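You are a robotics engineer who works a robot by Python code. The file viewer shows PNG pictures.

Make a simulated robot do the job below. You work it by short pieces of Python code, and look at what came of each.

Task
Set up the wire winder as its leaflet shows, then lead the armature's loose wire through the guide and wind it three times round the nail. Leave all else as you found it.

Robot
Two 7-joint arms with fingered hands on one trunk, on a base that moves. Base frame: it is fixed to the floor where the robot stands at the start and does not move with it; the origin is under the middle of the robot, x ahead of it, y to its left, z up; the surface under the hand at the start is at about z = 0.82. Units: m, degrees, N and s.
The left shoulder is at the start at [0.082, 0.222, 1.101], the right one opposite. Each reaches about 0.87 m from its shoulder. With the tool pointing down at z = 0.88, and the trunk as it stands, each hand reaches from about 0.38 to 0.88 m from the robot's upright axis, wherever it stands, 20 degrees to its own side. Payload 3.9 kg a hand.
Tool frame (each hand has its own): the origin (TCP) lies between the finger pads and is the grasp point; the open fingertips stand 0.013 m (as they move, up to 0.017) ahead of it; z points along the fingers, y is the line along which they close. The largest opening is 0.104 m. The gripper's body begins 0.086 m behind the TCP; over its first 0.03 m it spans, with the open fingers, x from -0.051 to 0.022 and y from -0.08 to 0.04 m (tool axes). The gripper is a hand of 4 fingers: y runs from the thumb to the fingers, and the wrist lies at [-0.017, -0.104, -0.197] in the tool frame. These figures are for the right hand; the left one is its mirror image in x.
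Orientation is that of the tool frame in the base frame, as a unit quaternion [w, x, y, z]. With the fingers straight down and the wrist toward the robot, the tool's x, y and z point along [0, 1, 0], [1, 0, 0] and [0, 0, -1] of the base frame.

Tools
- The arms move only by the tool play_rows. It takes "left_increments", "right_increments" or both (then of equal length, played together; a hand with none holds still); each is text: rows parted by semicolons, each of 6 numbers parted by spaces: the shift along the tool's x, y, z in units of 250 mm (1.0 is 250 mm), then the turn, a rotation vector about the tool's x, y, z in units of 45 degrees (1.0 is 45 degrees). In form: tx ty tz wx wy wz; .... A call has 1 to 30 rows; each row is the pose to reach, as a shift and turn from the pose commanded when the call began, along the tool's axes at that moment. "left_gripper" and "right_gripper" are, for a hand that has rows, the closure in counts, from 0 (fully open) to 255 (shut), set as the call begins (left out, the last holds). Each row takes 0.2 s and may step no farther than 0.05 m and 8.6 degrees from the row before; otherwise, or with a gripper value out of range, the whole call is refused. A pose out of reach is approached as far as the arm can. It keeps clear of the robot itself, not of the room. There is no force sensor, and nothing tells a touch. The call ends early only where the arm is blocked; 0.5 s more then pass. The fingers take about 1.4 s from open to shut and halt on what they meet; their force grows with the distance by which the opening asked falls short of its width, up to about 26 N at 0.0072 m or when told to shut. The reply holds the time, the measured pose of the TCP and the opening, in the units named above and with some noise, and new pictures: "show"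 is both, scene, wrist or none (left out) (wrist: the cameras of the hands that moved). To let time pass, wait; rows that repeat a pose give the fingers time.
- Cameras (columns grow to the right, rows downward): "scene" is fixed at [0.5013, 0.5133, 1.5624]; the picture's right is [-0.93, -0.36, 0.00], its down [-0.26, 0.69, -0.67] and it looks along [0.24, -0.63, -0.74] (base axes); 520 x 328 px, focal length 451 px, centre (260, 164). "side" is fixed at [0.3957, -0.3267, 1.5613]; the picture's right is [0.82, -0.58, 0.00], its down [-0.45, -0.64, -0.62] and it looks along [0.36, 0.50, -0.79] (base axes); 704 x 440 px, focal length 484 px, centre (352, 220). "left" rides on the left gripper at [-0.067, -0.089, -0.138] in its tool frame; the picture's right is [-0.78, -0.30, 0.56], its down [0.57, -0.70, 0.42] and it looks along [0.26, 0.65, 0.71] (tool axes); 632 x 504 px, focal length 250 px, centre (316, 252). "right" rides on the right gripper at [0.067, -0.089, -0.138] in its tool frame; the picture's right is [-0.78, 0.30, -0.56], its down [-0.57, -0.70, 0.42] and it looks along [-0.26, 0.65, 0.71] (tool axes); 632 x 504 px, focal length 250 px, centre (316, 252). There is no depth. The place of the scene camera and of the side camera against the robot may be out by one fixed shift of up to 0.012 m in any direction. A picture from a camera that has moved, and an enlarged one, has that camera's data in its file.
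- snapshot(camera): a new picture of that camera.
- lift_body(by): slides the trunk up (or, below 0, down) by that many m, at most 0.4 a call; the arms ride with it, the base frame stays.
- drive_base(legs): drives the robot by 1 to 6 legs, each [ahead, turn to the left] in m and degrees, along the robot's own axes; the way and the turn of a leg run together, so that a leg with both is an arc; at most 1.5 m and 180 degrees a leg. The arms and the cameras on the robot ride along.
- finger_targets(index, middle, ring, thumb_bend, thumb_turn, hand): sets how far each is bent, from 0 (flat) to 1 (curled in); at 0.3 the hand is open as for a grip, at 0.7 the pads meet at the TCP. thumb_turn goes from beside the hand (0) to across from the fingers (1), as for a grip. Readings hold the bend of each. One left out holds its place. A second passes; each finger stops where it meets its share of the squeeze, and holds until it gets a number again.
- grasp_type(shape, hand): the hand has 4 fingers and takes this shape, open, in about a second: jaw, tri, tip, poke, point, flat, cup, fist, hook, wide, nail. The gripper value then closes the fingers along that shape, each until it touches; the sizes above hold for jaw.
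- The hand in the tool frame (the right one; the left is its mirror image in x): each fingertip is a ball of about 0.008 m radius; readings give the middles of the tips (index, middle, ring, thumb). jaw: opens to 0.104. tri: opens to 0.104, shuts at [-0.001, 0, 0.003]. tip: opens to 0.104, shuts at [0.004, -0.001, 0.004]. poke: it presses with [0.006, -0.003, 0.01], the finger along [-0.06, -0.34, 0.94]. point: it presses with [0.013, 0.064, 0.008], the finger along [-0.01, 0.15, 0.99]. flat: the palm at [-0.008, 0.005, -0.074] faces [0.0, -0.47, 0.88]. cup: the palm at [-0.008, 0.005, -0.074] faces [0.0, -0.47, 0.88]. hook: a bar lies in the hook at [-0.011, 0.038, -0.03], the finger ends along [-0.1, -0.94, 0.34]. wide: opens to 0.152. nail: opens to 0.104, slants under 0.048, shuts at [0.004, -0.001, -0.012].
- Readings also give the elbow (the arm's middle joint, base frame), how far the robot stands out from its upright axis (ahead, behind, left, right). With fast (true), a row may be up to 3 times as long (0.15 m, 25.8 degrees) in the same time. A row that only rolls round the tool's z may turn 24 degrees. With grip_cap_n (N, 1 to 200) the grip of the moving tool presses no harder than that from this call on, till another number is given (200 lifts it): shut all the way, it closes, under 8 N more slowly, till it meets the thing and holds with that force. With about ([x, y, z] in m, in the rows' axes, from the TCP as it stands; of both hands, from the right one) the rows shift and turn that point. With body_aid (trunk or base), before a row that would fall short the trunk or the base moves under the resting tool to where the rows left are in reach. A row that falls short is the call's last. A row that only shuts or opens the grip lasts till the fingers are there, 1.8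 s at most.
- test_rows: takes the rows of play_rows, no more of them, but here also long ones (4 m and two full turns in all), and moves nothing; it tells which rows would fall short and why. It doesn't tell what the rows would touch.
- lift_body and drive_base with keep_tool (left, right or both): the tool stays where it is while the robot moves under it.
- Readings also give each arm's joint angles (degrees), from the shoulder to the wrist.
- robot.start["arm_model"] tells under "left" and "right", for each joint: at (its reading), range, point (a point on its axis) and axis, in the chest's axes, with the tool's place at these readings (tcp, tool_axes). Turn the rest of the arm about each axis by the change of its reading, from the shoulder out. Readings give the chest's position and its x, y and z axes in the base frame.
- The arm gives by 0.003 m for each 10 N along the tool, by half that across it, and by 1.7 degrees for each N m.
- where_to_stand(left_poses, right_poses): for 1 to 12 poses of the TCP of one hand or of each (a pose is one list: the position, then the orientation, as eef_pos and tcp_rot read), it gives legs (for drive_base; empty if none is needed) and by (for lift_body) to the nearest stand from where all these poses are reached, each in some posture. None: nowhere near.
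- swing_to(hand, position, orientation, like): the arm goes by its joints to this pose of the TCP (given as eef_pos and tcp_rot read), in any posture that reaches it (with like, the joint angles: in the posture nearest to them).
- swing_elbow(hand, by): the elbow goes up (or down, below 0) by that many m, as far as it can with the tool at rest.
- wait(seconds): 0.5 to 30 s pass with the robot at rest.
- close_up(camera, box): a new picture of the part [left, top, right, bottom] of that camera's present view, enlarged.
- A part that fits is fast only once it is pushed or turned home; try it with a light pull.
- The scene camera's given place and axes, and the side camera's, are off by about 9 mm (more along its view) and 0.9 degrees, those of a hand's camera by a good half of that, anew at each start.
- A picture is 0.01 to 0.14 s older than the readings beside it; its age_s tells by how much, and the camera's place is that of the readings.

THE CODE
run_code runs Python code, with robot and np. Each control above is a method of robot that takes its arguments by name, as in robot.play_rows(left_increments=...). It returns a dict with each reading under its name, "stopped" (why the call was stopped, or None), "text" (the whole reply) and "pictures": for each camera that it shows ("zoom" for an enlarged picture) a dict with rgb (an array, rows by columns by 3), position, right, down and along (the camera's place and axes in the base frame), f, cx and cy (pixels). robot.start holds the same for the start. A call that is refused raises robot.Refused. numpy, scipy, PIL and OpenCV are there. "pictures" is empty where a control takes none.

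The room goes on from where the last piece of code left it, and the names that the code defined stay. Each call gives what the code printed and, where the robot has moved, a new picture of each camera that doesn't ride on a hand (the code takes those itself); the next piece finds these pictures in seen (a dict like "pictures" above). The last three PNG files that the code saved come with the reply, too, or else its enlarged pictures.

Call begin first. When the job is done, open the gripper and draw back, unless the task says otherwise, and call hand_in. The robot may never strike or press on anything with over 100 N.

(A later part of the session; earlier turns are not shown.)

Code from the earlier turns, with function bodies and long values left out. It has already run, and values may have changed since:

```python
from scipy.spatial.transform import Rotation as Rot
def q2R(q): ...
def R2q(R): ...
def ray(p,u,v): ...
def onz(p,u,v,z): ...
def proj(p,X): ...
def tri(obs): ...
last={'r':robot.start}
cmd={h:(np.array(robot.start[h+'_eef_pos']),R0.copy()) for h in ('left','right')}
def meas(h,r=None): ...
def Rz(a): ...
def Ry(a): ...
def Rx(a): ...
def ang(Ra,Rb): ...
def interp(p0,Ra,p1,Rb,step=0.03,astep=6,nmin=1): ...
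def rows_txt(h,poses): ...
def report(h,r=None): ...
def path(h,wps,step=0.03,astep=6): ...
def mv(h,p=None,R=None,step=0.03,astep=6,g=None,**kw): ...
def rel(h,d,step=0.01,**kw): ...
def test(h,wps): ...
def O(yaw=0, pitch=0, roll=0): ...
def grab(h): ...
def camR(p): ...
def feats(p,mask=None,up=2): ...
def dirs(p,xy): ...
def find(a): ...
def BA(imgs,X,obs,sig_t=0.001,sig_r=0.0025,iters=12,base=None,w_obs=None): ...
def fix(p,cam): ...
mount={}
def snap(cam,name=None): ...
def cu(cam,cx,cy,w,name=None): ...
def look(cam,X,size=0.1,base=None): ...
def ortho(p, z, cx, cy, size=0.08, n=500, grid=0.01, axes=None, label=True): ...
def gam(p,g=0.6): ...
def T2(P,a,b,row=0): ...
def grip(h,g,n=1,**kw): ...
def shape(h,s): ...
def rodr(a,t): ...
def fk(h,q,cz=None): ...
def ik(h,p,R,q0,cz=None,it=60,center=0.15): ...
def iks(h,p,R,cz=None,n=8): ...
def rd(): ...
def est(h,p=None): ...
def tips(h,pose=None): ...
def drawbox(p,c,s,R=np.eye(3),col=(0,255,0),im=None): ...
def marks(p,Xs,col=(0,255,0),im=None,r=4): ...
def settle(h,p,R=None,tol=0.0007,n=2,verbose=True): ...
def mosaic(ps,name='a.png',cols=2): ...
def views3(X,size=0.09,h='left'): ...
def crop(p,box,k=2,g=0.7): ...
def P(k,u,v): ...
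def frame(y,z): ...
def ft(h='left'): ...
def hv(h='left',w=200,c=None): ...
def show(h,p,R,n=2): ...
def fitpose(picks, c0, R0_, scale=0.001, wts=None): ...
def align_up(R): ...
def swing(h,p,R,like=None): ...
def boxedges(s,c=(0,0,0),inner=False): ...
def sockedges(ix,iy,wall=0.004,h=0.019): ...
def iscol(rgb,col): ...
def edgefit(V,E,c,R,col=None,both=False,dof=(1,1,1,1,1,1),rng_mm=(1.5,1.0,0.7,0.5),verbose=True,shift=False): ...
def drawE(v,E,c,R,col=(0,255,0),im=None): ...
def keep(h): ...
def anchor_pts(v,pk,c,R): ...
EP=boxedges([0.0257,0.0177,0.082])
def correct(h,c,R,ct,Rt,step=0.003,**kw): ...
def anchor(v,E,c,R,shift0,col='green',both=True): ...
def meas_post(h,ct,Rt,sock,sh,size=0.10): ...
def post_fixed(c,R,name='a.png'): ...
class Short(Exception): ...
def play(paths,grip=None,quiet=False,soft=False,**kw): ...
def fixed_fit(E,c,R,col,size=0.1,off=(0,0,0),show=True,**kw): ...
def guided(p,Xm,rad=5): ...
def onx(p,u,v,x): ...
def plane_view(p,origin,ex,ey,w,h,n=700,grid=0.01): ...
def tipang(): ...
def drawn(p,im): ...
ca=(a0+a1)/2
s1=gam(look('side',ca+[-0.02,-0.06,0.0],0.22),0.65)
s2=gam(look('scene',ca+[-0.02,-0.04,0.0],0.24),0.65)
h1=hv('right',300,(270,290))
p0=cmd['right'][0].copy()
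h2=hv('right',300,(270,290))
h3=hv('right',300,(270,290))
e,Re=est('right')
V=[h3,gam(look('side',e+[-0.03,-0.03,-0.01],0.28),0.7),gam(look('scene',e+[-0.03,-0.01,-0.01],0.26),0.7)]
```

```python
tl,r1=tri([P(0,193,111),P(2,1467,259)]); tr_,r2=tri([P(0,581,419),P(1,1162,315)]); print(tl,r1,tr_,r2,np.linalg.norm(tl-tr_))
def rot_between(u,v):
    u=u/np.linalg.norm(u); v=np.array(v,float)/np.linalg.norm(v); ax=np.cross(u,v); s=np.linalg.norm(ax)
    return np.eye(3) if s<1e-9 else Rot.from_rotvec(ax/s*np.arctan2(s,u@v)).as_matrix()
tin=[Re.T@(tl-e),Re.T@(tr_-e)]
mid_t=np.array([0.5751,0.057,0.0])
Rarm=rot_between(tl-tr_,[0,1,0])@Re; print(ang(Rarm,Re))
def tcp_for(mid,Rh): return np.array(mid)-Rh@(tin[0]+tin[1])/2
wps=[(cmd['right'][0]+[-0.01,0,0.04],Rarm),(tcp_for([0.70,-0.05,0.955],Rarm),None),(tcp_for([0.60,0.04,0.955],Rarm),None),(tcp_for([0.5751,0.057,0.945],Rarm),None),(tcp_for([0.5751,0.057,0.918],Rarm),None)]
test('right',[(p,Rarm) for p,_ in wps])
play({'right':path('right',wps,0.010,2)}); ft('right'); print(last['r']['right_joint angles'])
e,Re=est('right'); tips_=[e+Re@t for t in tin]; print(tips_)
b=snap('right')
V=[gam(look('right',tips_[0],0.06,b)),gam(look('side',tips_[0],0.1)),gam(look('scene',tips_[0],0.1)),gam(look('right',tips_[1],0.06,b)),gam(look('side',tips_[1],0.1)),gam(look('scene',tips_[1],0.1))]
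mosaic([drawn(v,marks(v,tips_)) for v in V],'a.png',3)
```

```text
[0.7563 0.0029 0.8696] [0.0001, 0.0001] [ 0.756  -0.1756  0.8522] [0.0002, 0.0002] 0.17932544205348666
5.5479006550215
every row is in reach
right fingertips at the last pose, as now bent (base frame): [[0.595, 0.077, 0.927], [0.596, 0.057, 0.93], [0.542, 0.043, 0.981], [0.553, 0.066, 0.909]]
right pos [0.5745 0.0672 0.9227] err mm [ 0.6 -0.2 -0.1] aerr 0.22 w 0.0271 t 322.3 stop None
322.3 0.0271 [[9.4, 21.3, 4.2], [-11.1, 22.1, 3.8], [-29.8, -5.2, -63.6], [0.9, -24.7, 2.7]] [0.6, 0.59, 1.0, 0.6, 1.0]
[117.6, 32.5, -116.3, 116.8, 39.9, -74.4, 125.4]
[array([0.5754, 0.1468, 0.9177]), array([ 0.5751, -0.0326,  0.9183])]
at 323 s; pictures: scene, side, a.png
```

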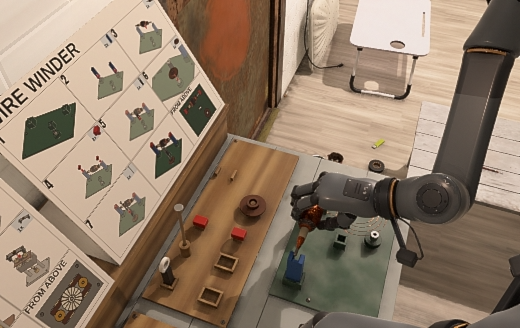

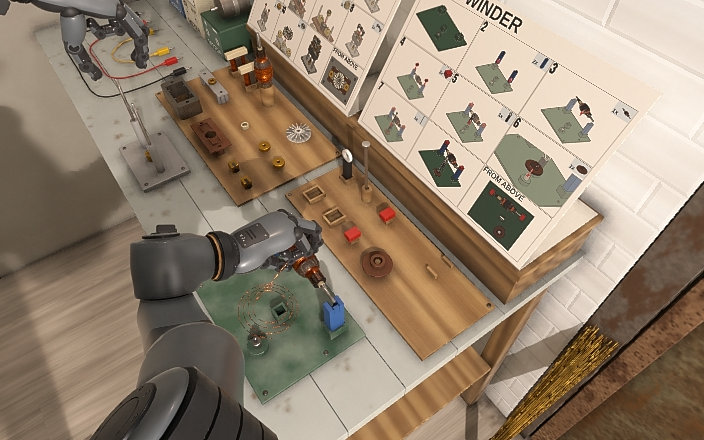

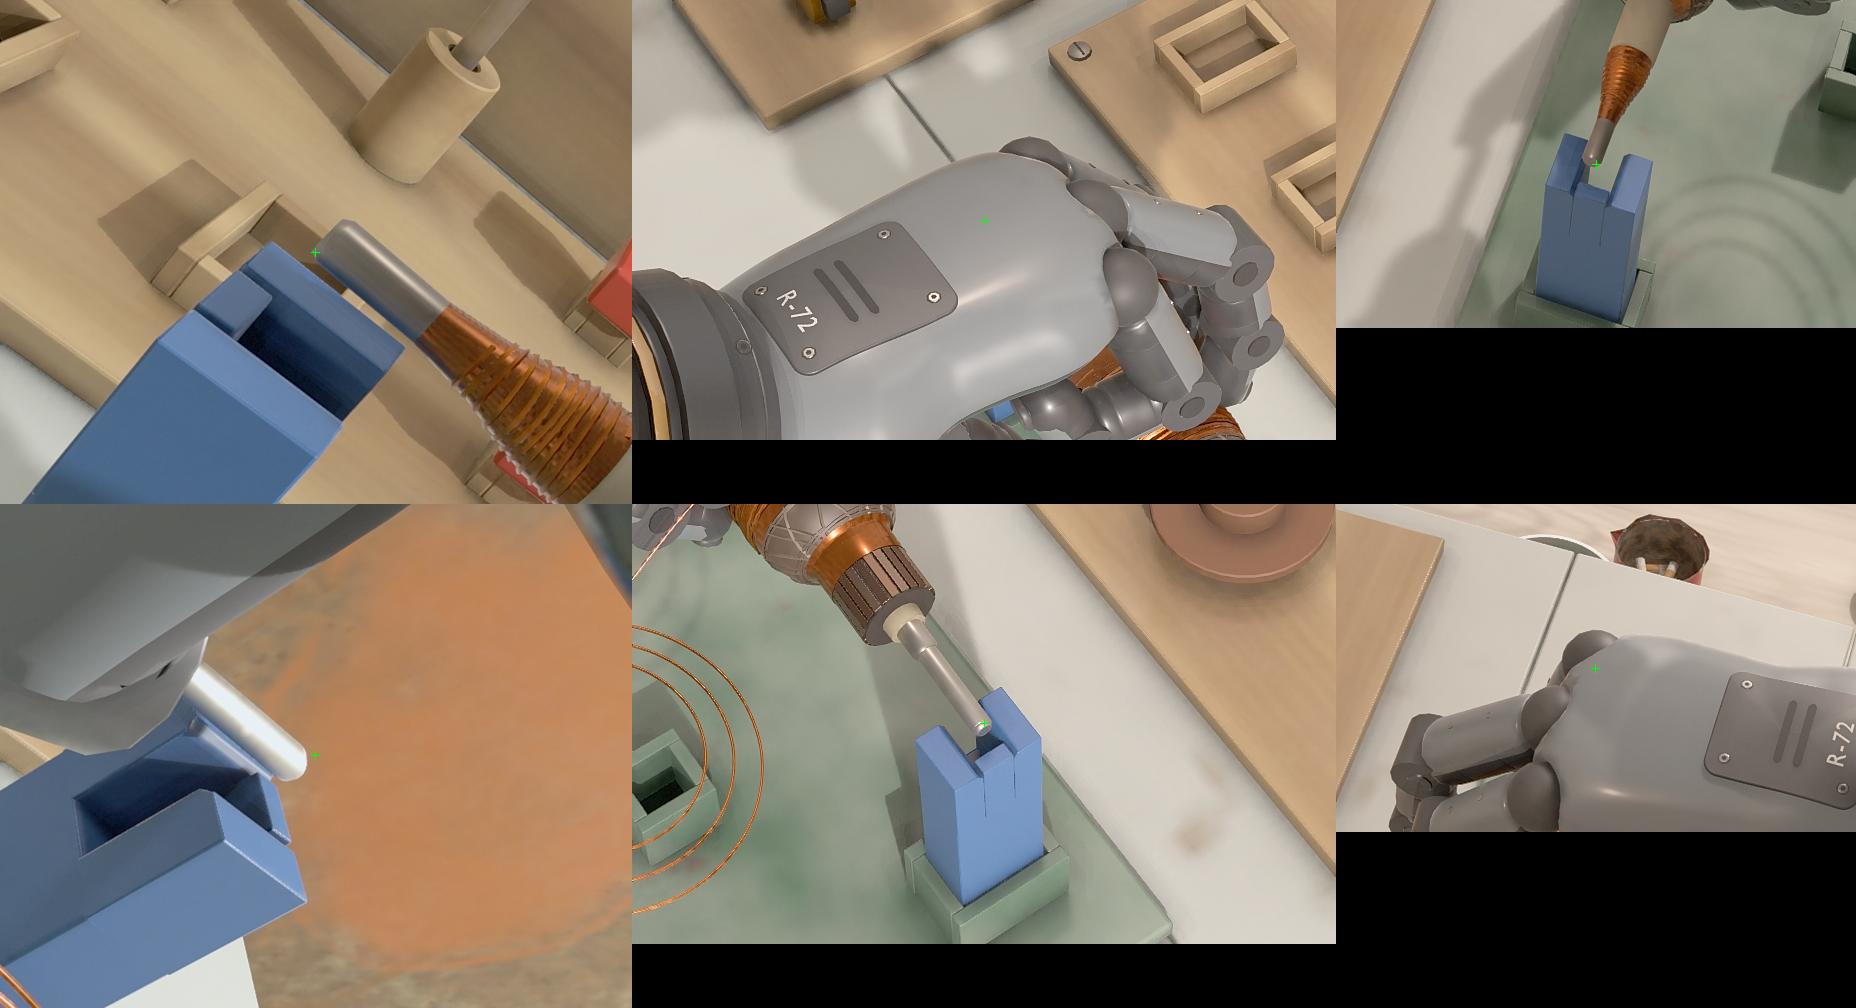

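```python
tl,r1=tri([P(0,329,240),P(2,1590,159)]); tr_,r2=tri([P(3,291,765),P(4,983,729)]); print(tl,r1,tr_,r2,np.linalg.norm(tl-tr_))
print('L wall inner top corners',tri([P(0,234,338),P(2,1612,192)]),tri([P(0,271,298),P(2,1582,182)]))
print('L outer corner',tri([P(0,160,340),P(2,1635,213)]))
print('R wall inner top corners',tri([P(3,228,793),P(4,976,763)]),tri([P(3,262,778),P(4,1000,747)]))
print('R outer corner',tri([P(3,307,903),P(4,955,793)]))
print('slot floor R',[onx(*P(3,79,857),0.5708),onx(*P(3,75,798),0.5798)])
```

```text
[0.5772 0.1466 0.9188] [0.0001, 0.0001] [ 0.5751 -0.0318  0.9147] [0.0, 0.0] 0.17847346169288517
L wall inner top corners (array([0.5699, 0.1473, 0.9074]), [0.0003, 0.0003]) (array([0.5785, 0.1476, 0.9081]), [0.0003, 0.0003])
L outer corner (array([0.562 , 0.1515, 0.9078]), [0.0002, 0.0002])
R wall inner top corners (array([ 0.5737, -0.032 ,  0.9036]), [0.0023, 0.0023]) (array([ 0.5779, -0.0351,  0.9081]), [0.0003, 0.0003])
R outer corner (array([ 0.5619, -0.0391,  0.9077]), [0.0002, 0.0002])
slot floor R [array([ 0.5708, -0.0216,  0.8846]), array([ 0.5798, -0.0218,  0.8851])]
at 323 s; pictures: none, as the robot has not moved
```

```python
def arm_correct(tl,tr_,mid,dirn=(-0.0005,0.18,0)):
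    dR=rot_between(tl-tr_,dirn); correct('right',(tl+tr_)/2,np.eye(3),np.array(mid),dR,step=0.002)
def arm_views(z):
    L_=np.array([0.5745,0.1458,z]); R__=np.array([0.575,-0.0332,z]); b=snap('right')
    V=[gam(look('right',L_,0.06,b)),gam(look('scene',L_,0.1)),gam(look('right',R__,0.06,b)),gam(look('side',R__,0.1))]
    mosaic([drawn(v,marks(v,[L_,R__])) for v in V],'a.png',2)
arm_correct(tl,tr_,[0.5748,0.0563,0.912]); ft('right')
arm_views(0.912)
```

```text
323.9 0.0271 [[9.4, 21.3, 4.2], [-11.1, 22.1, 3.8], [-29.8, -5.2, -63.6], [0.9, -24.7, 2.7]] [0.6, 0.59, 1.0, 0.6, 1.0]
at 324 s; pictures: scene, side, a.png
```

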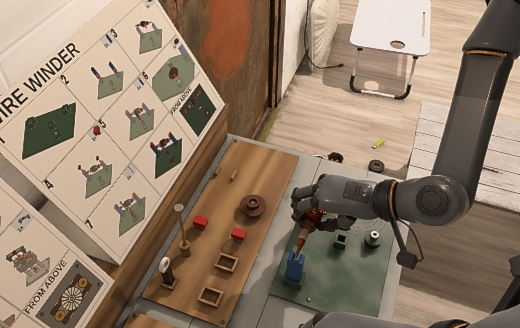

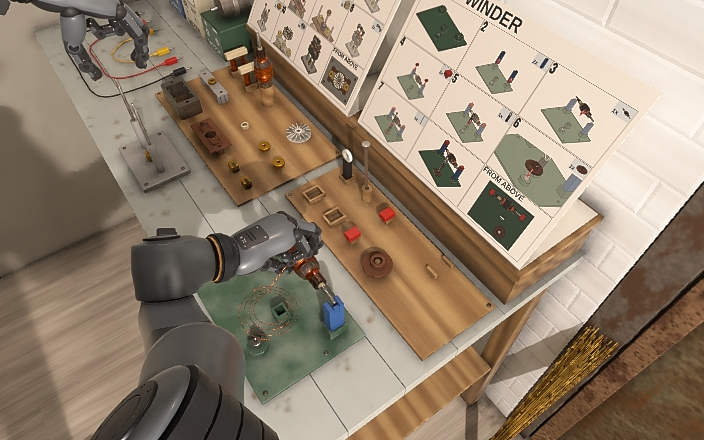

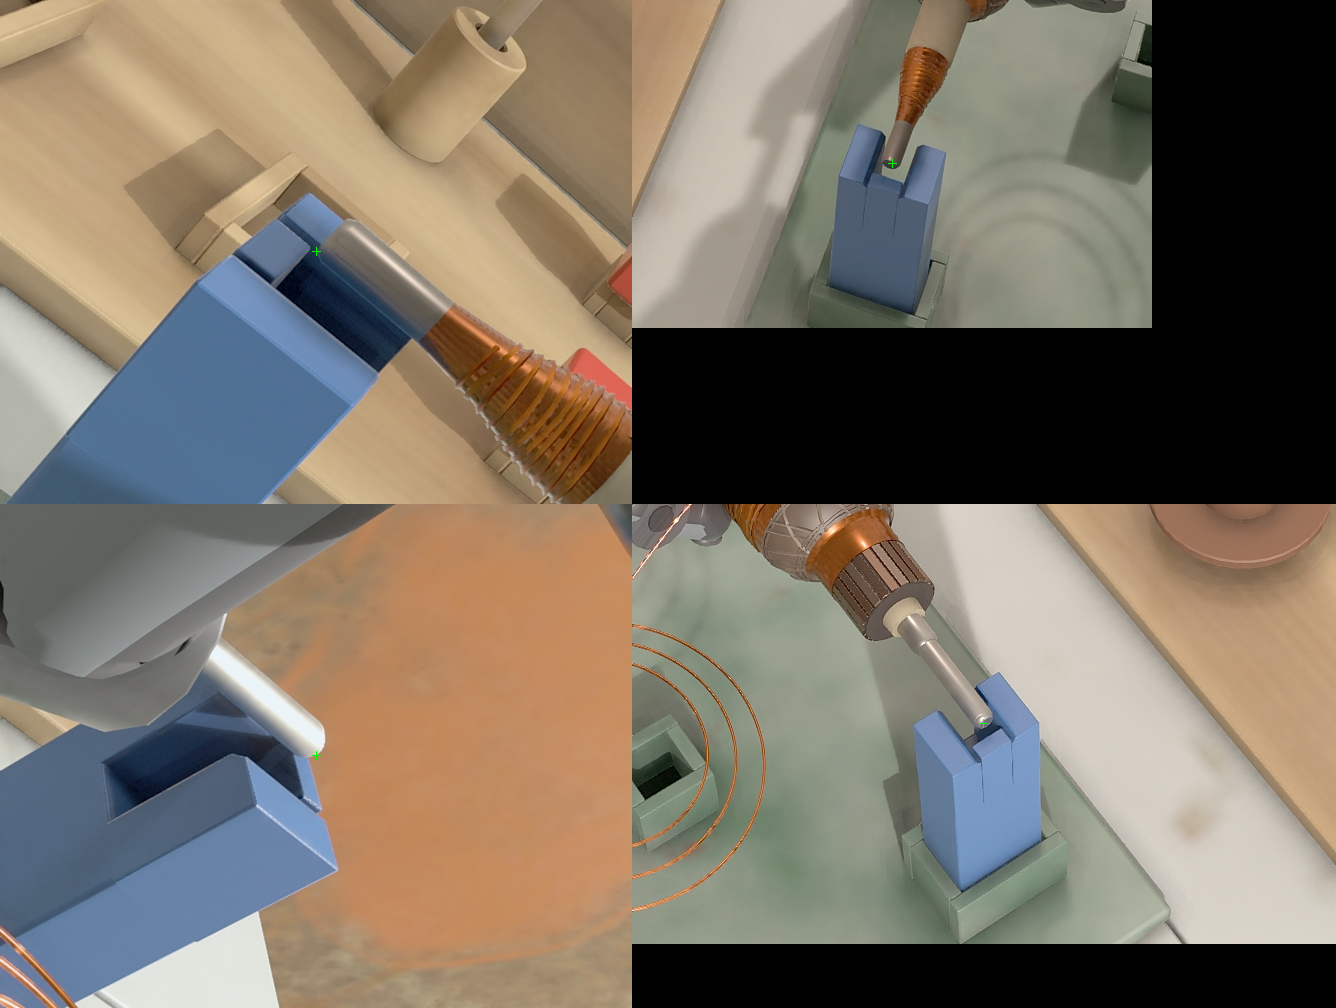

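```python
tl=tri([P(0,333,239),P(1,890,163)])[0]; tr_=tri([P(2,313,741),P(3,984,722)])[0]
wl=tri([P(0,274,283),P(1,903,182)])[0]; wr=tri([P(2,297,756),P(3,998,731)])[0]
print(tl,tr_,'walls',wl,wr); gl=wl[1]-tl[1]; gr=tr_[1]-wr[1]; print('gaps',gl,gr)
dy=np.clip((gl-gr)/2,-0.001,0.001); dx=0.5748-(tl[0]+tr_[0])/2
rel('right',[dx,dy,-0.001],quiet=True); rel('right',[0,0,-0.008],step=0.001); ft('right')
arm_views(0.904)
```

```text
[0.5752 0.146  0.9135] [ 0.5758 -0.0325  0.9123] walls [0.5707 0.1471 0.9081] [ 0.5778 -0.0351  0.9083]
gaps 0.001152844745136633 0.002556455956722957
right pos [0.5724 0.0666 0.9085] err mm [ 0.7  0.9 -0.3] aerr 0.33 w 0.0271 t 326.5 stop None
326.5 0.0271 [[9.4, 21.3, 4.2], [-11.1, 22.1, 3.8], [-29.8, -5.2, -63.6], [0.9, -24.7, 2.7]] [0.6, 0.59, 1.0, 0.6, 1.0]
at 327 s; pictures: scene, side, a.png
```

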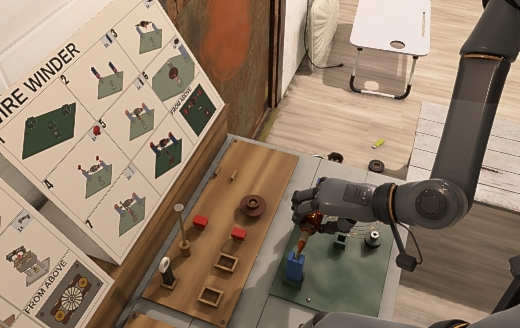

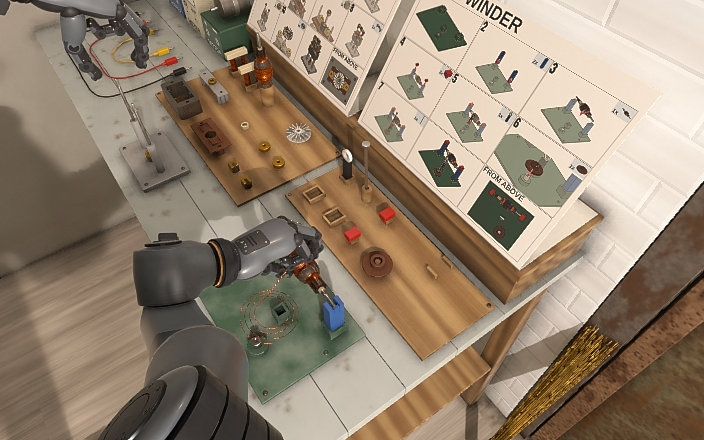

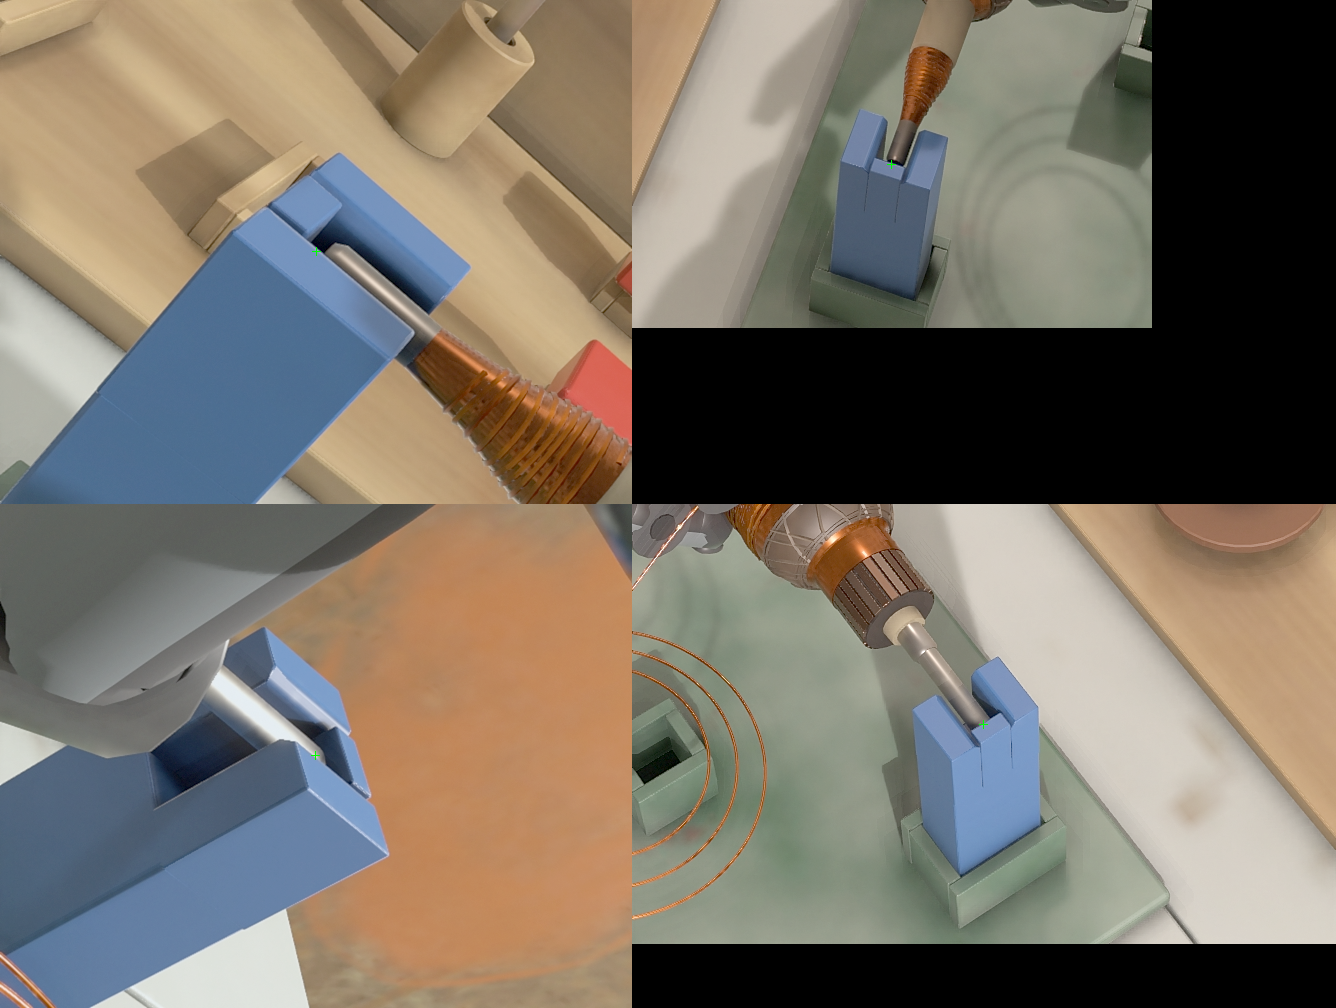

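```python
rel('right',[0,0,-0.0165],step=0.002); ft('right')
grip('right',160); ft('right'); grip('right',125)
p0,R_=cmd['right']
play({'right':path('right',[(p0+[-0.005,0.004,0.05],None),(p0+[-0.03,-0.02,0.11],None),([0.50,-0.20,1.08],O(20,5))],0.02,6)})
rd(); rd()
Xc=np.array([0.52,0.04,0.87])
V=[gam(look('side',Xc,0.3),0.8),gam(look('scene',Xc,0.3),0.8)]
mosaic(V,'a.png',2)
```

```text
right pos [0.5716 0.0672 0.8923] err mm [-0.1  1.5 -0. ] aerr 0.33 w 0.0275 t 328.9 stop None
328.9 0.0275 [[9.4, 21.3, 4.2], [-11.1, 22.1, 3.8], [-29.8, -5.2, -63.6], [0.1, -25.2, 2.4]] [0.6, 0.59, 1.0, 0.6, 1.0]
330.2 0.0398 [[9.0, 27.2, 4.0], [-11.2, 27.7, 4.3], [-30.9, -5.7, -57.6], [0.2, -29.8, 3.3]] [0.56, 0.55, 0.98, 0.54, 1.0]
right pos [ 0.4993 -0.2016  1.0798] err mm [-0.7 -1.6 -0.2] aerr 0.46 w 0.0512 t 335.7 stop None
at 337 s; pictures: scene, side, a.png
```

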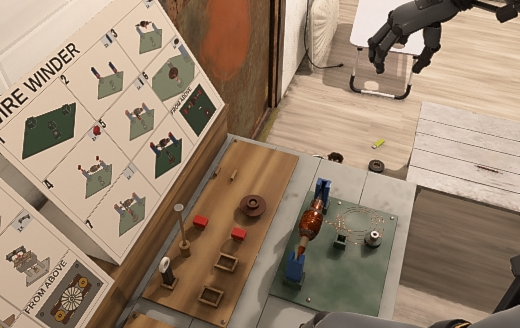

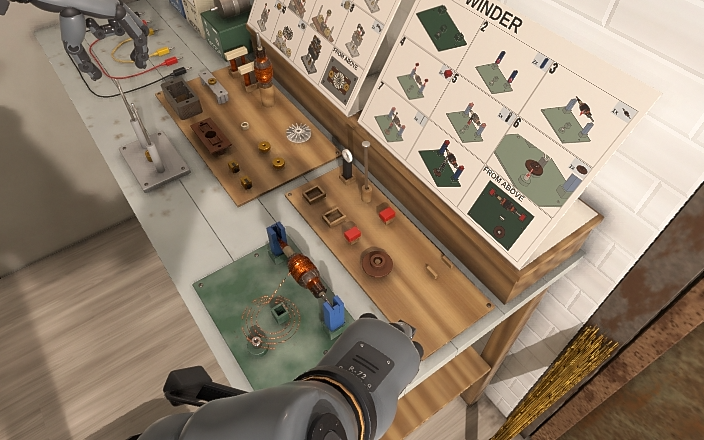

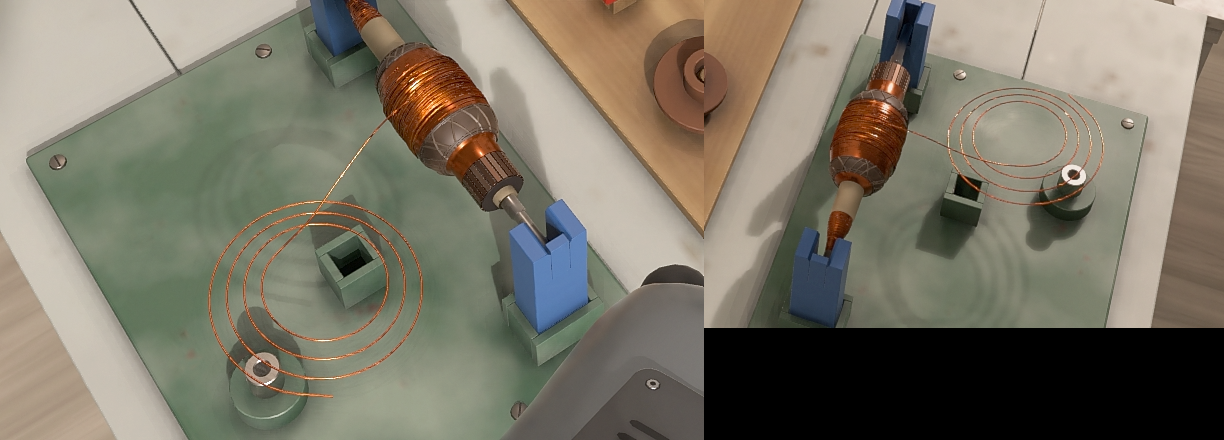

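```python
z1=cu('side',448,73,117); z2=cu('scene',97,130,87); z3=cu('side',410,82,117); z4=cu('scene',97,165,87)
mosaic([crop(z1,(280,140,440,300),3,1.0),crop(z2,(180,84,340,244),3,1.0),crop(z3,(250,90,480,300),2,1.0),crop(z4,(170,80,360,270),2,1.0)],'a.png',4)
```

```text
at 337 s; pictures: a.png
```

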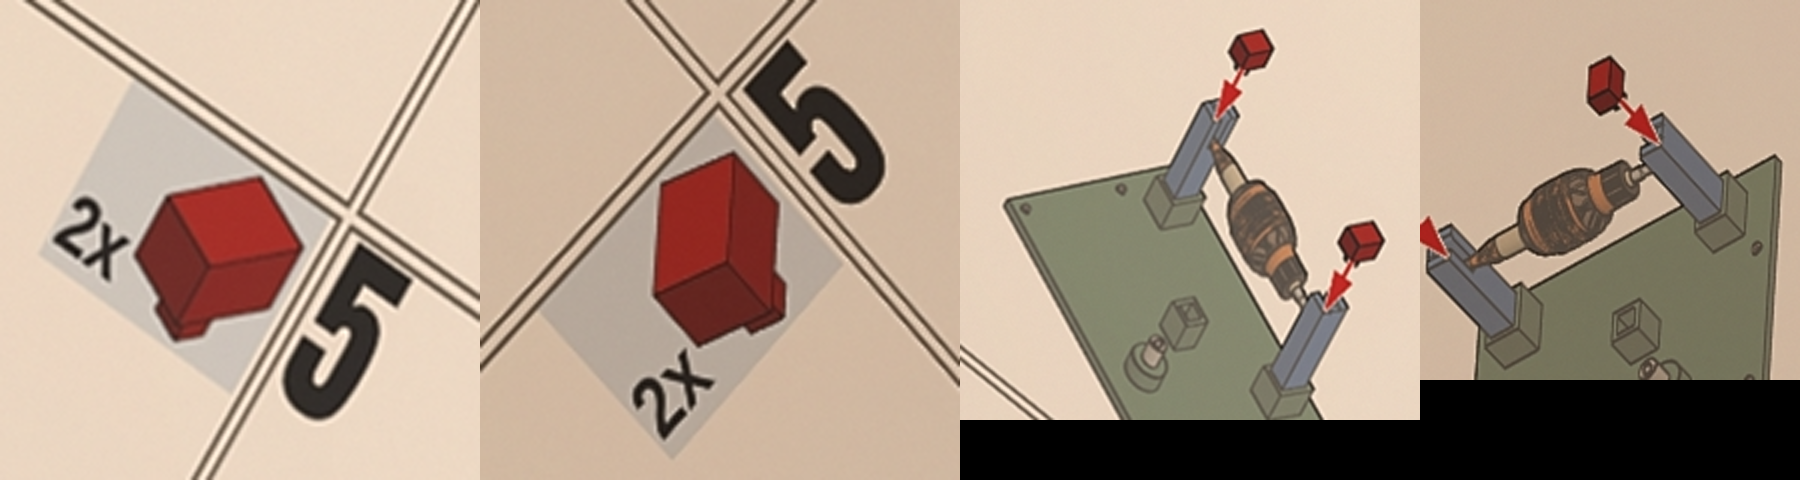

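```python
EC=boxedges([0.0258,0.017,0.0115])
capN=fixed_fit(EC,np.array([0.6995,0.0968,0.8445]),np.eye(3),'red',show=False,dof=(1,1,1,0,0,1))
capF=fixed_fit(EC,np.array([0.779,0.097,0.8445]),np.eye(3),'red',show=False,dof=(1,1,1,0,0,1))
shape('left','tip')
Rc_=O(-74.7); pinL=np.array([-0.0043,0,0.0032]); pinR=np.array([0.0043,0,0.0032])
pg=capN[0]-Rc_@pinL
print(last['r']['left_joint angles'],show('left',pg,Rc_,3))
swing('left',[0.56,0.22,1.10],O(-40),like=[50,75,-30,120,90,-70,0])
play({'left':path('left',[(pg+[-0.02,0,0.10],Rc_),(pg+[0,0,0.025],Rc_)],0.025,7)},grip={'left':170}); ft()
e,_=settle('left',pg+[0,0,0.025],n=1); print(last['r']['left_joint angles'])
V=views3(capN[0]+[0,0,0.008],0.07,'left')
mosaic([drawn(v,marks(v,tips('left')[[0,3]],im=drawE(v,EC,*capN))) for v in V],'a.png',3)
```

```text
fit c [699.67  96.77 843.91] n [120, 131] med [0.24 0.17] euler xyz [0.   0.   1.56]
fit c [779.39  96.89 843.59] n [115, 131] med [0.2  0.17] euler xyz [0.   0.   0.67]
[71.5, 122.9, -44.1, 124.0, 109.1, -69.7, 29.6] [([67, 35, -45, 60, 92, -72, -46], 42), ([80, 39, -88, 39, -41, 62, 106], 36), ([67, 29, -38, 34, -90, 76, 111], 32)]
left pos [0.5603 0.2198 1.0999] err mm [ 0.3 -0.2 -0.1] aerr 0.43 w 0.0901 t 339.9 stop None
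[62.0, 79.3, -27.4, 111.5, 98.6, -80.4, 9.6]
left pos [0.7026 0.0969 0.8713] err mm [-1.2 -1.  -0.8] aerr 0.12 w 0.0354 t 343.8 stop None
343.8 0.0354 [[-9.7, 24.1, 3.5], [10.6, -4.9, -46.1], [30.3, -6.9, -53.4], [-0.3, -25.7, 3.0]] [0.57, 0.93, 0.95, 0.57, 1.0]
settled [0.7049 0.0986 0.8727] err [1.1 0.7 0.6] cmd off [1.3 0.2 0.9]
[68.5, 35.5, -45.6, 60.9, 92.9, -73.5, -44.4]
at 344 s; pictures: scene, side, a.png
```

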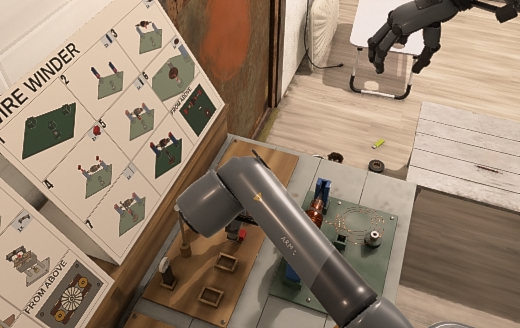

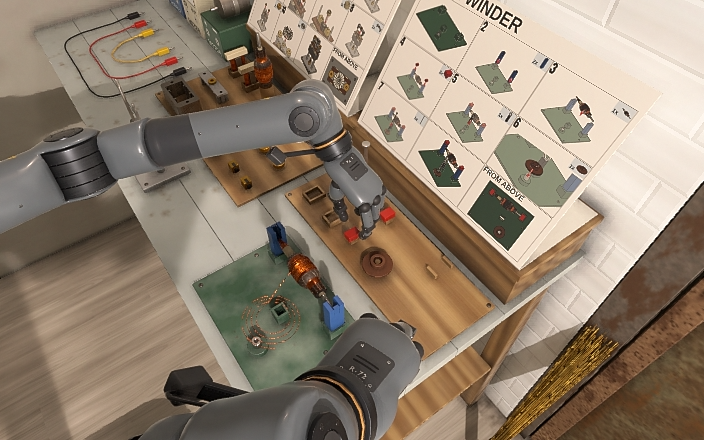

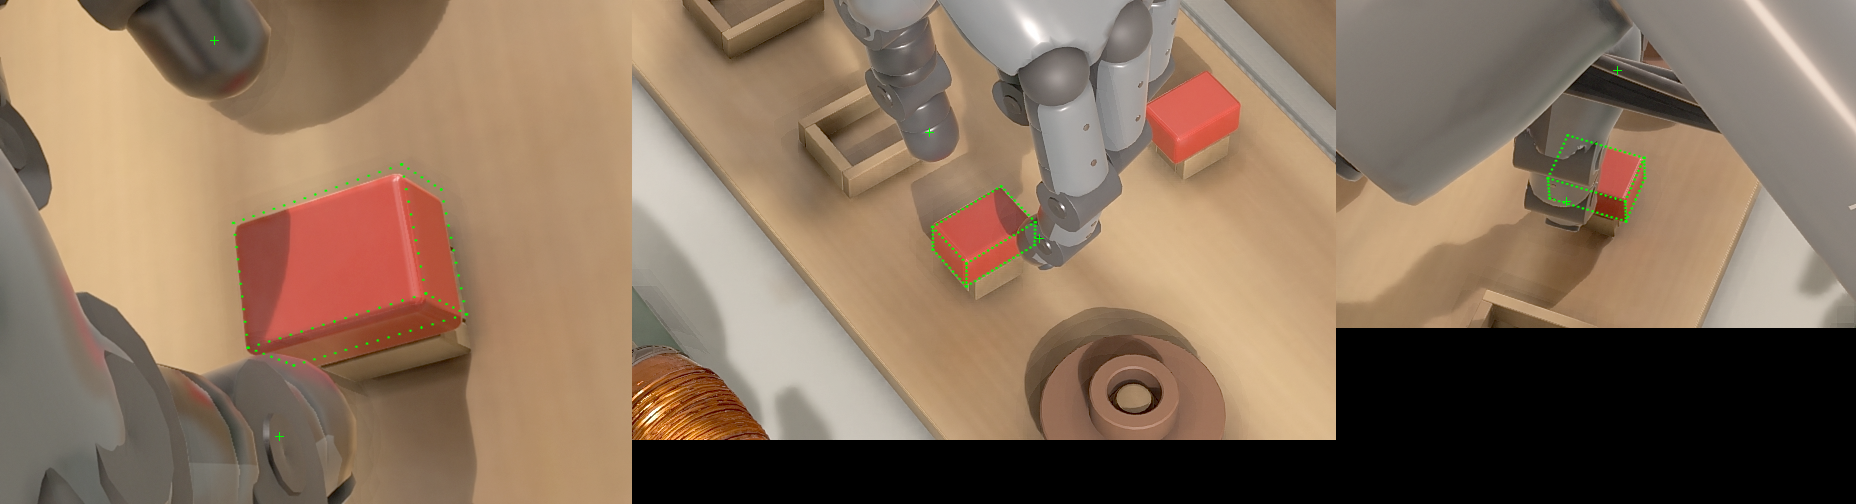

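```python
rel('left',[-0.0005,0,-0.0245],step=0.005,quiet=True); settle('left',pg+[0,0,0.0003],n=1)
grip('left',200,grip_cap_n=12); ft()
grip('left',255); rd(); ft(); print(tips('left',est('left'))[[0,3]])
h0=hv('left',130)
rel('left',[0,0,0.004],step=0.002,quiet=True); rd(); rd(); ft(); h1=hv('left',130)
rel('left',[0,0,0.016],step=0.004,quiet=True); rd(); ft(); h2=hv('left',130)
mosaic([h0,h1,h2],'a.png',3)
```

```text
settled [0.7045 0.096  0.8481] err [ 0.6 -1.9  0.7] cmd off [-0.3 -0.2  0.8]
347.3 0.024 [[-7.6, 18.3, 3.6], [10.4, -3.3, -46.1], [30.3, -6.9, -53.4], [0.1, -20.3, 2.5]] [0.62, 0.93, 0.95, 0.61, 1.0]
349.1 0.0143 [[-7.6, 13.6, 4.1], [10.7, -2.9, -55.8], [29.8, -5.9, -63.6], [1.4, -14.7, 2.1]] [0.66, 1.0, 1.0, 0.65, 1.0]
[[0.7005 0.0811 0.844 ]
 [0.7017 0.1108 0.8461]]
351.0 0.013 [[-7.6, 13.6, 4.1], [11.2, -2.6, -56.7], [29.8, -3.8, -64.0], [-0.7, -14.8, 3.2]] [0.66, 1.0, 1.0, 0.66, 1.0]
352.6 0.013 [[-7.6, 13.6, 4.1], [11.2, -2.6, -56.7], [29.8, -3.8, -64.0], [-0.7, -14.8, 3.2]] [0.66, 1.0, 1.0, 0.66, 1.0]
at 353 s; pictures: scene, side, a.png
```

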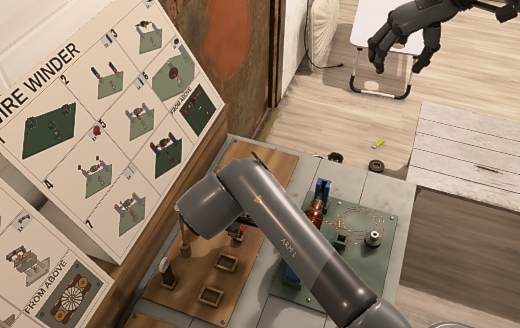

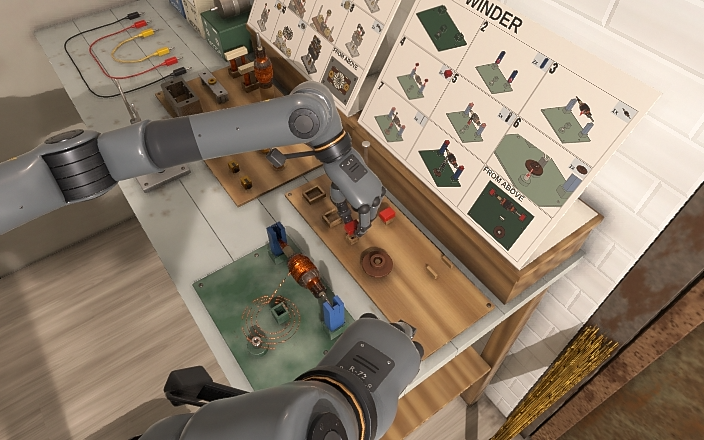

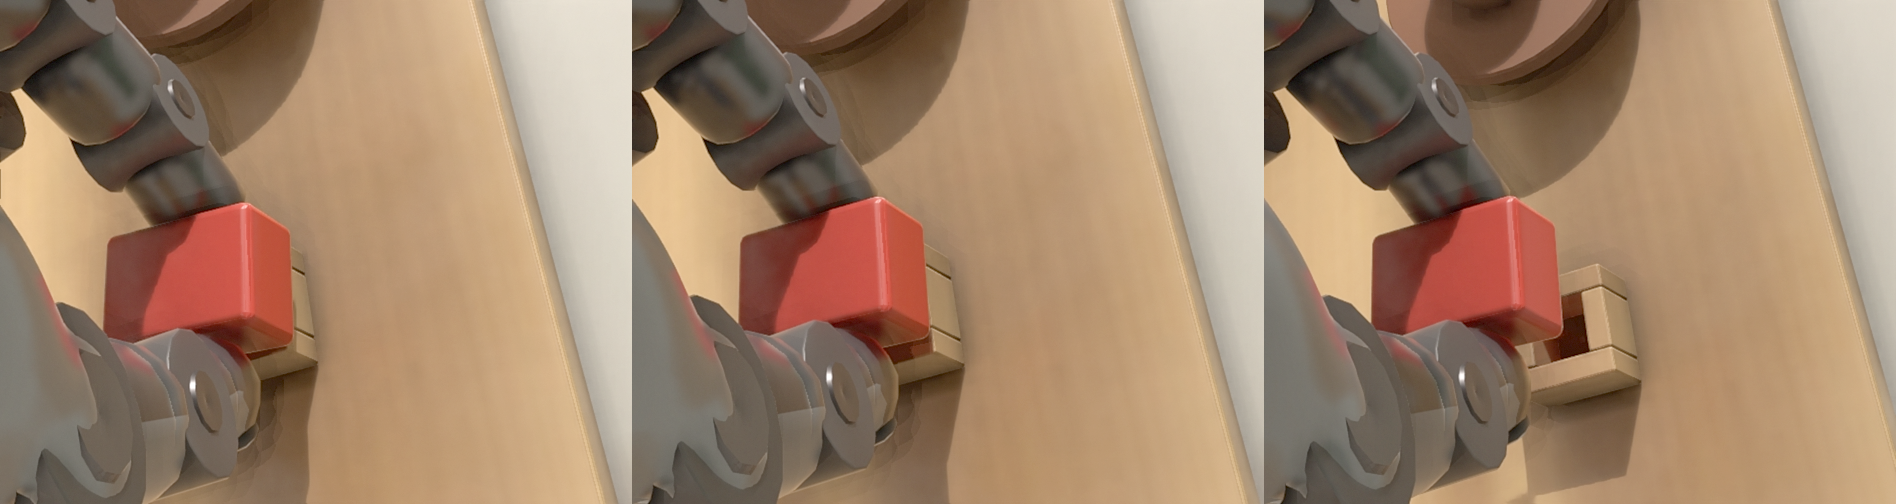

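```python
def campose(h,p,R):
    t,Rm=mount[h]; return np.array(p)+R@t,R@Rm
def campx(h,p,R,X):
    c,Rc_=campose(h,p,R); d=Rc_.T@(np.array(X)-c); return np.round([316+250*d[0]/d[2],252+250*d[1]/d[2],np.linalg.norm(d)*1000]),c
for p,R in (([0.52,-0.12,0.94],O(30,50)),([0.55,-0.14,0.93],O(45,45)),([0.60,-0.12,0.93],O(60,40)),([0.50,-0.10,0.96],O(20,55))):
    print(campx('right',p,R,[0.575,0.144,0.92]),campx('right',p,R,[0.516,0.039,0.893])[0],show('right',p,R,2))
print(last['r']['right_joint angles'])
```

```text
(array([138., 178., 370.]), array([ 0.3454, -0.1431,  0.96  ])) [134. 231. 258.] [([-9, 18, 4, 128, -119, 38, 146], 16), ([4, 75, -31, 130, -49, -20, 111], 14)]
(array([177., 174., 399.]), array([ 0.389 , -0.2058,  0.9641])) [149. 207. 285.] [([3, 48, -7, 111, -79, 31, 130], 32), ([3, 19, 9, 111, -101, 56, 130], 32)]
(array([205., 176., 387.]), array([ 0.4633, -0.2221,  0.9779])) [151. 198. 280.] [([22, 44, -13, 91, -72, 50, 119], 52), ([33, 68, -43, 97, -30, 29, 97], 46)]
(array([104., 197., 349.]), array([ 0.323 , -0.0928,  0.9657])) [120. 270. 245.] [([-18, -1, -2, 137, -137, 36, 142], 7), ([12, 73, -46, 138, -48, -44, 105], 5)]
[135.2, 104.4, -113.4, 137.3, 92.5, -55.3, 40.9]
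at 353 s; pictures: none, as the robot has not moved
```

```python
ROBS=(np.array([0.55,-0.15,0.93]),O(45,45))
swing('right',[0.54,-0.19,1.08],O(45,45),like=[15,55,-10,115,-80,35,125])
mv('right',*ROBS,step=0.03); print(last['r']['right_joint angles'],last['r']['right_elbow'])
PL=np.array([0.5745,0.1432,0.9077]); PR=np.array([0.5749,-0.0300,0.9077])
tgt=PL+[0,0,0.006+0.025]
play({'left':path('left',[(cmd['left'][0]+[-0.01,0.0,0.03],None),(tgt-Rc_@pinL+[0.05,-0.02,0.0],None),(tgt-Rc_@pinL,None)],0.012)}); ft()
V=[gam(look('right',tgt-[0,0,0.015],0.06))]+views3(tgt-[0,0,0.015],0.08,'left')[:2]
mosaic(V,'a.png',3)
```

```text
right pos [ 0.5416 -0.189   1.0794] err mm [ 1.6  1.  -0.6] aerr 0.10 w 0.0512 t 357.1 stop None
[3.6, 82.2, 1.1, 115.6, -44.3, 23.9, 129.2]
right pos [ 0.5495 -0.1493  0.9313] err mm [-0.5  0.7  1.3] aerr 0.10 w 0.0512 t 358.9 stop None
[3.6, 64.1, -17.3, 113.3, -52.4, 16.9, 112.3] [0.1119, -0.4777, 0.9606]
left pos [0.5766 0.1437 0.9423] err mm [-2.  -0.6  0.4] aerr 0.16 w 0.0131 t 362.2 stop None
362.2 0.0131 [[-7.6, 13.6, 4.1], [11.2, -2.6, -56.7], [29.8, -3.8, -64.0], [0.3, -14.6, 2.3]] [0.66, 1.0, 1.0, 0.66, 1.0]
at 362 s; pictures: scene, side, a.png
```

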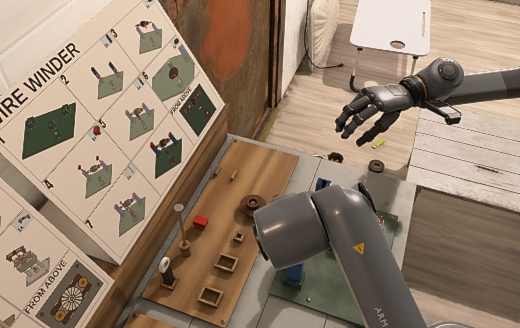

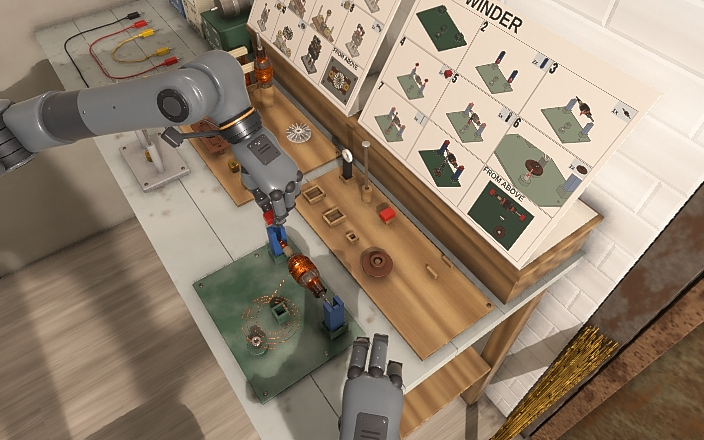

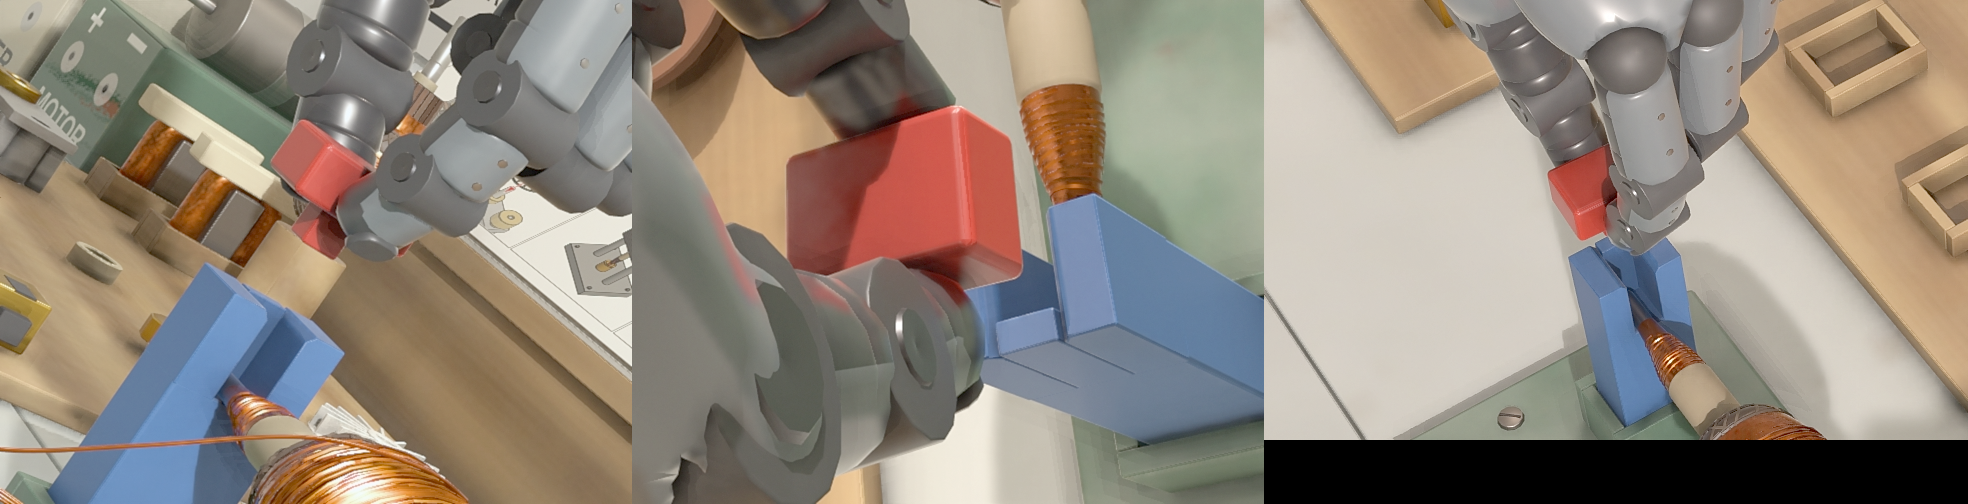

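```python
cLp=PL-[0,0,0.041]
def anch(v,c,R=np.eye(3),E=None,col='blue'):
    q,s_=anchor(v,E or EP,c,R,np.zeros(3),col,False); return q
Vb=[anch(V[0],cLp),anch(V[1],cLp),anch(V[2],cLp)]
e,Re=est('left'); c0=e+Re@pinL
c,R=edgefit(Vb,EC,c0,np.eye(3),'red',rng_mm=(2,1.5,1,0.7,0.5))
ET=boxedges([0.008,0.009,0.010],np.array([0,0,-0.0107]))
def ov(v,c,R,cp): return drawn(v,drawE(v,ET,c,R,(255,255,0),drawE(v,EP,cp,np.eye(3),(255,0,255),drawE(v,EC,c,R))))
mosaic([crop(ov(Vb[0],c,R,cLp),(170,100,440,400),2,1.0),crop(Vb[0],(240,100,440,300),3,1.0),ov(Vb[1],c,R,cLp)],'a.png',3)
```

```text
anchor [-0.02 -0.12 -0.48]
anchor [ 1.18 -0.07  0.51]
anchor [-0.14  0.24  0.13]
fit c [573.42 143.02 939.38] n [53, 85, 61] med [0.11 0.14 0.18] euler xyz [ 5.77  0.16 -1.87]
at 362 s; pictures: a.png
```

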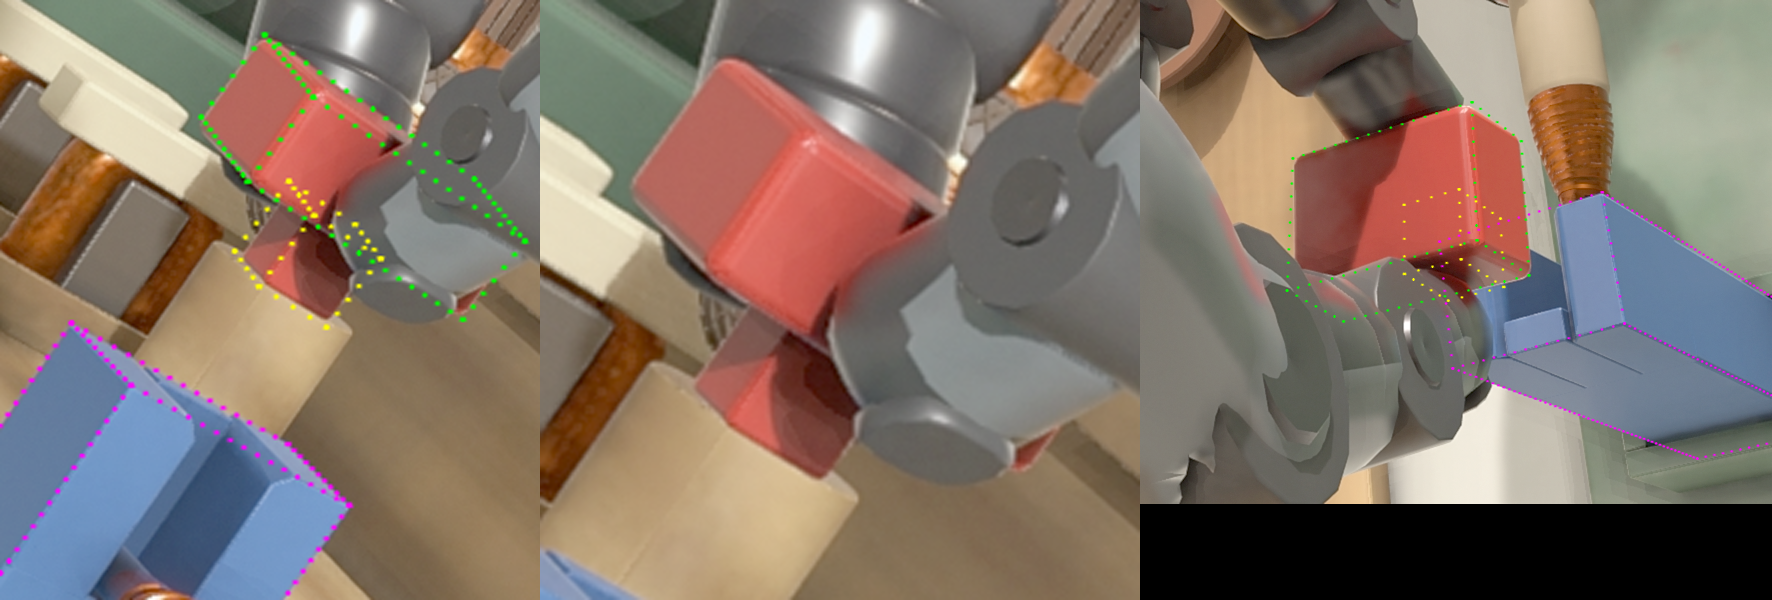

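```python
ET=boxedges([0.008,0.008,0.008],np.array([0,0,-0.0097]))
def cap_meas(h,obs,c,R,cp,third='side'):
    X=cp+[0,0,0.048]
    V=[gam(look(obs,X,0.06)),gam(look(h,X,0.08)),gam(look(third,X,0.1))]
    V=[anch(v,cp) for v in V]
    c,R=edgefit(V,EC,c,R,'red',rng_mm=(2,1.5,1,0.7,0.5)); print('cap bottom - post top',np.round((c-R[:,2]*0.00575-cp-[0,0,0.041])*1e3,1),'peg',np.round((c-R[:,2]*0.0137-cp-[0,0,0.041])*1e3,1))
    mosaic([ov(v,c,R,cp) for v in V],'a.png',3); return c,R
ct=PL+[0,-0.0003,0.00575+0.0095]
correct('left',c,R,ct,np.eye(3)); ft()
c,R=cap_meas('left','right',ct,np.eye(3),cLp)
```

```text
363.8 0.0131 [[-7.6, 13.6, 4.1], [11.2, -2.6, -56.7], [29.8, -3.8, -64.0], [0.3, -14.6, 2.3]] [0.66, 1.0, 1.0, 0.66, 1.0]
anchor [ 0.12 -0.23 -0.63]
anchor [ 0.9   1.59 -0.21]
anchor [-0.12  0.24  0.13]
fit c [576.68 143.36 923.07] n [46, 79, 64] med [0.27 0.18 0.16] euler xyz [ 1.68 -0.28  0.16]
cap bottom - post top [2.2 0.3 9.6] peg [2.2 0.6 1.7]
at 364 s; pictures: scene, side, a.png
```

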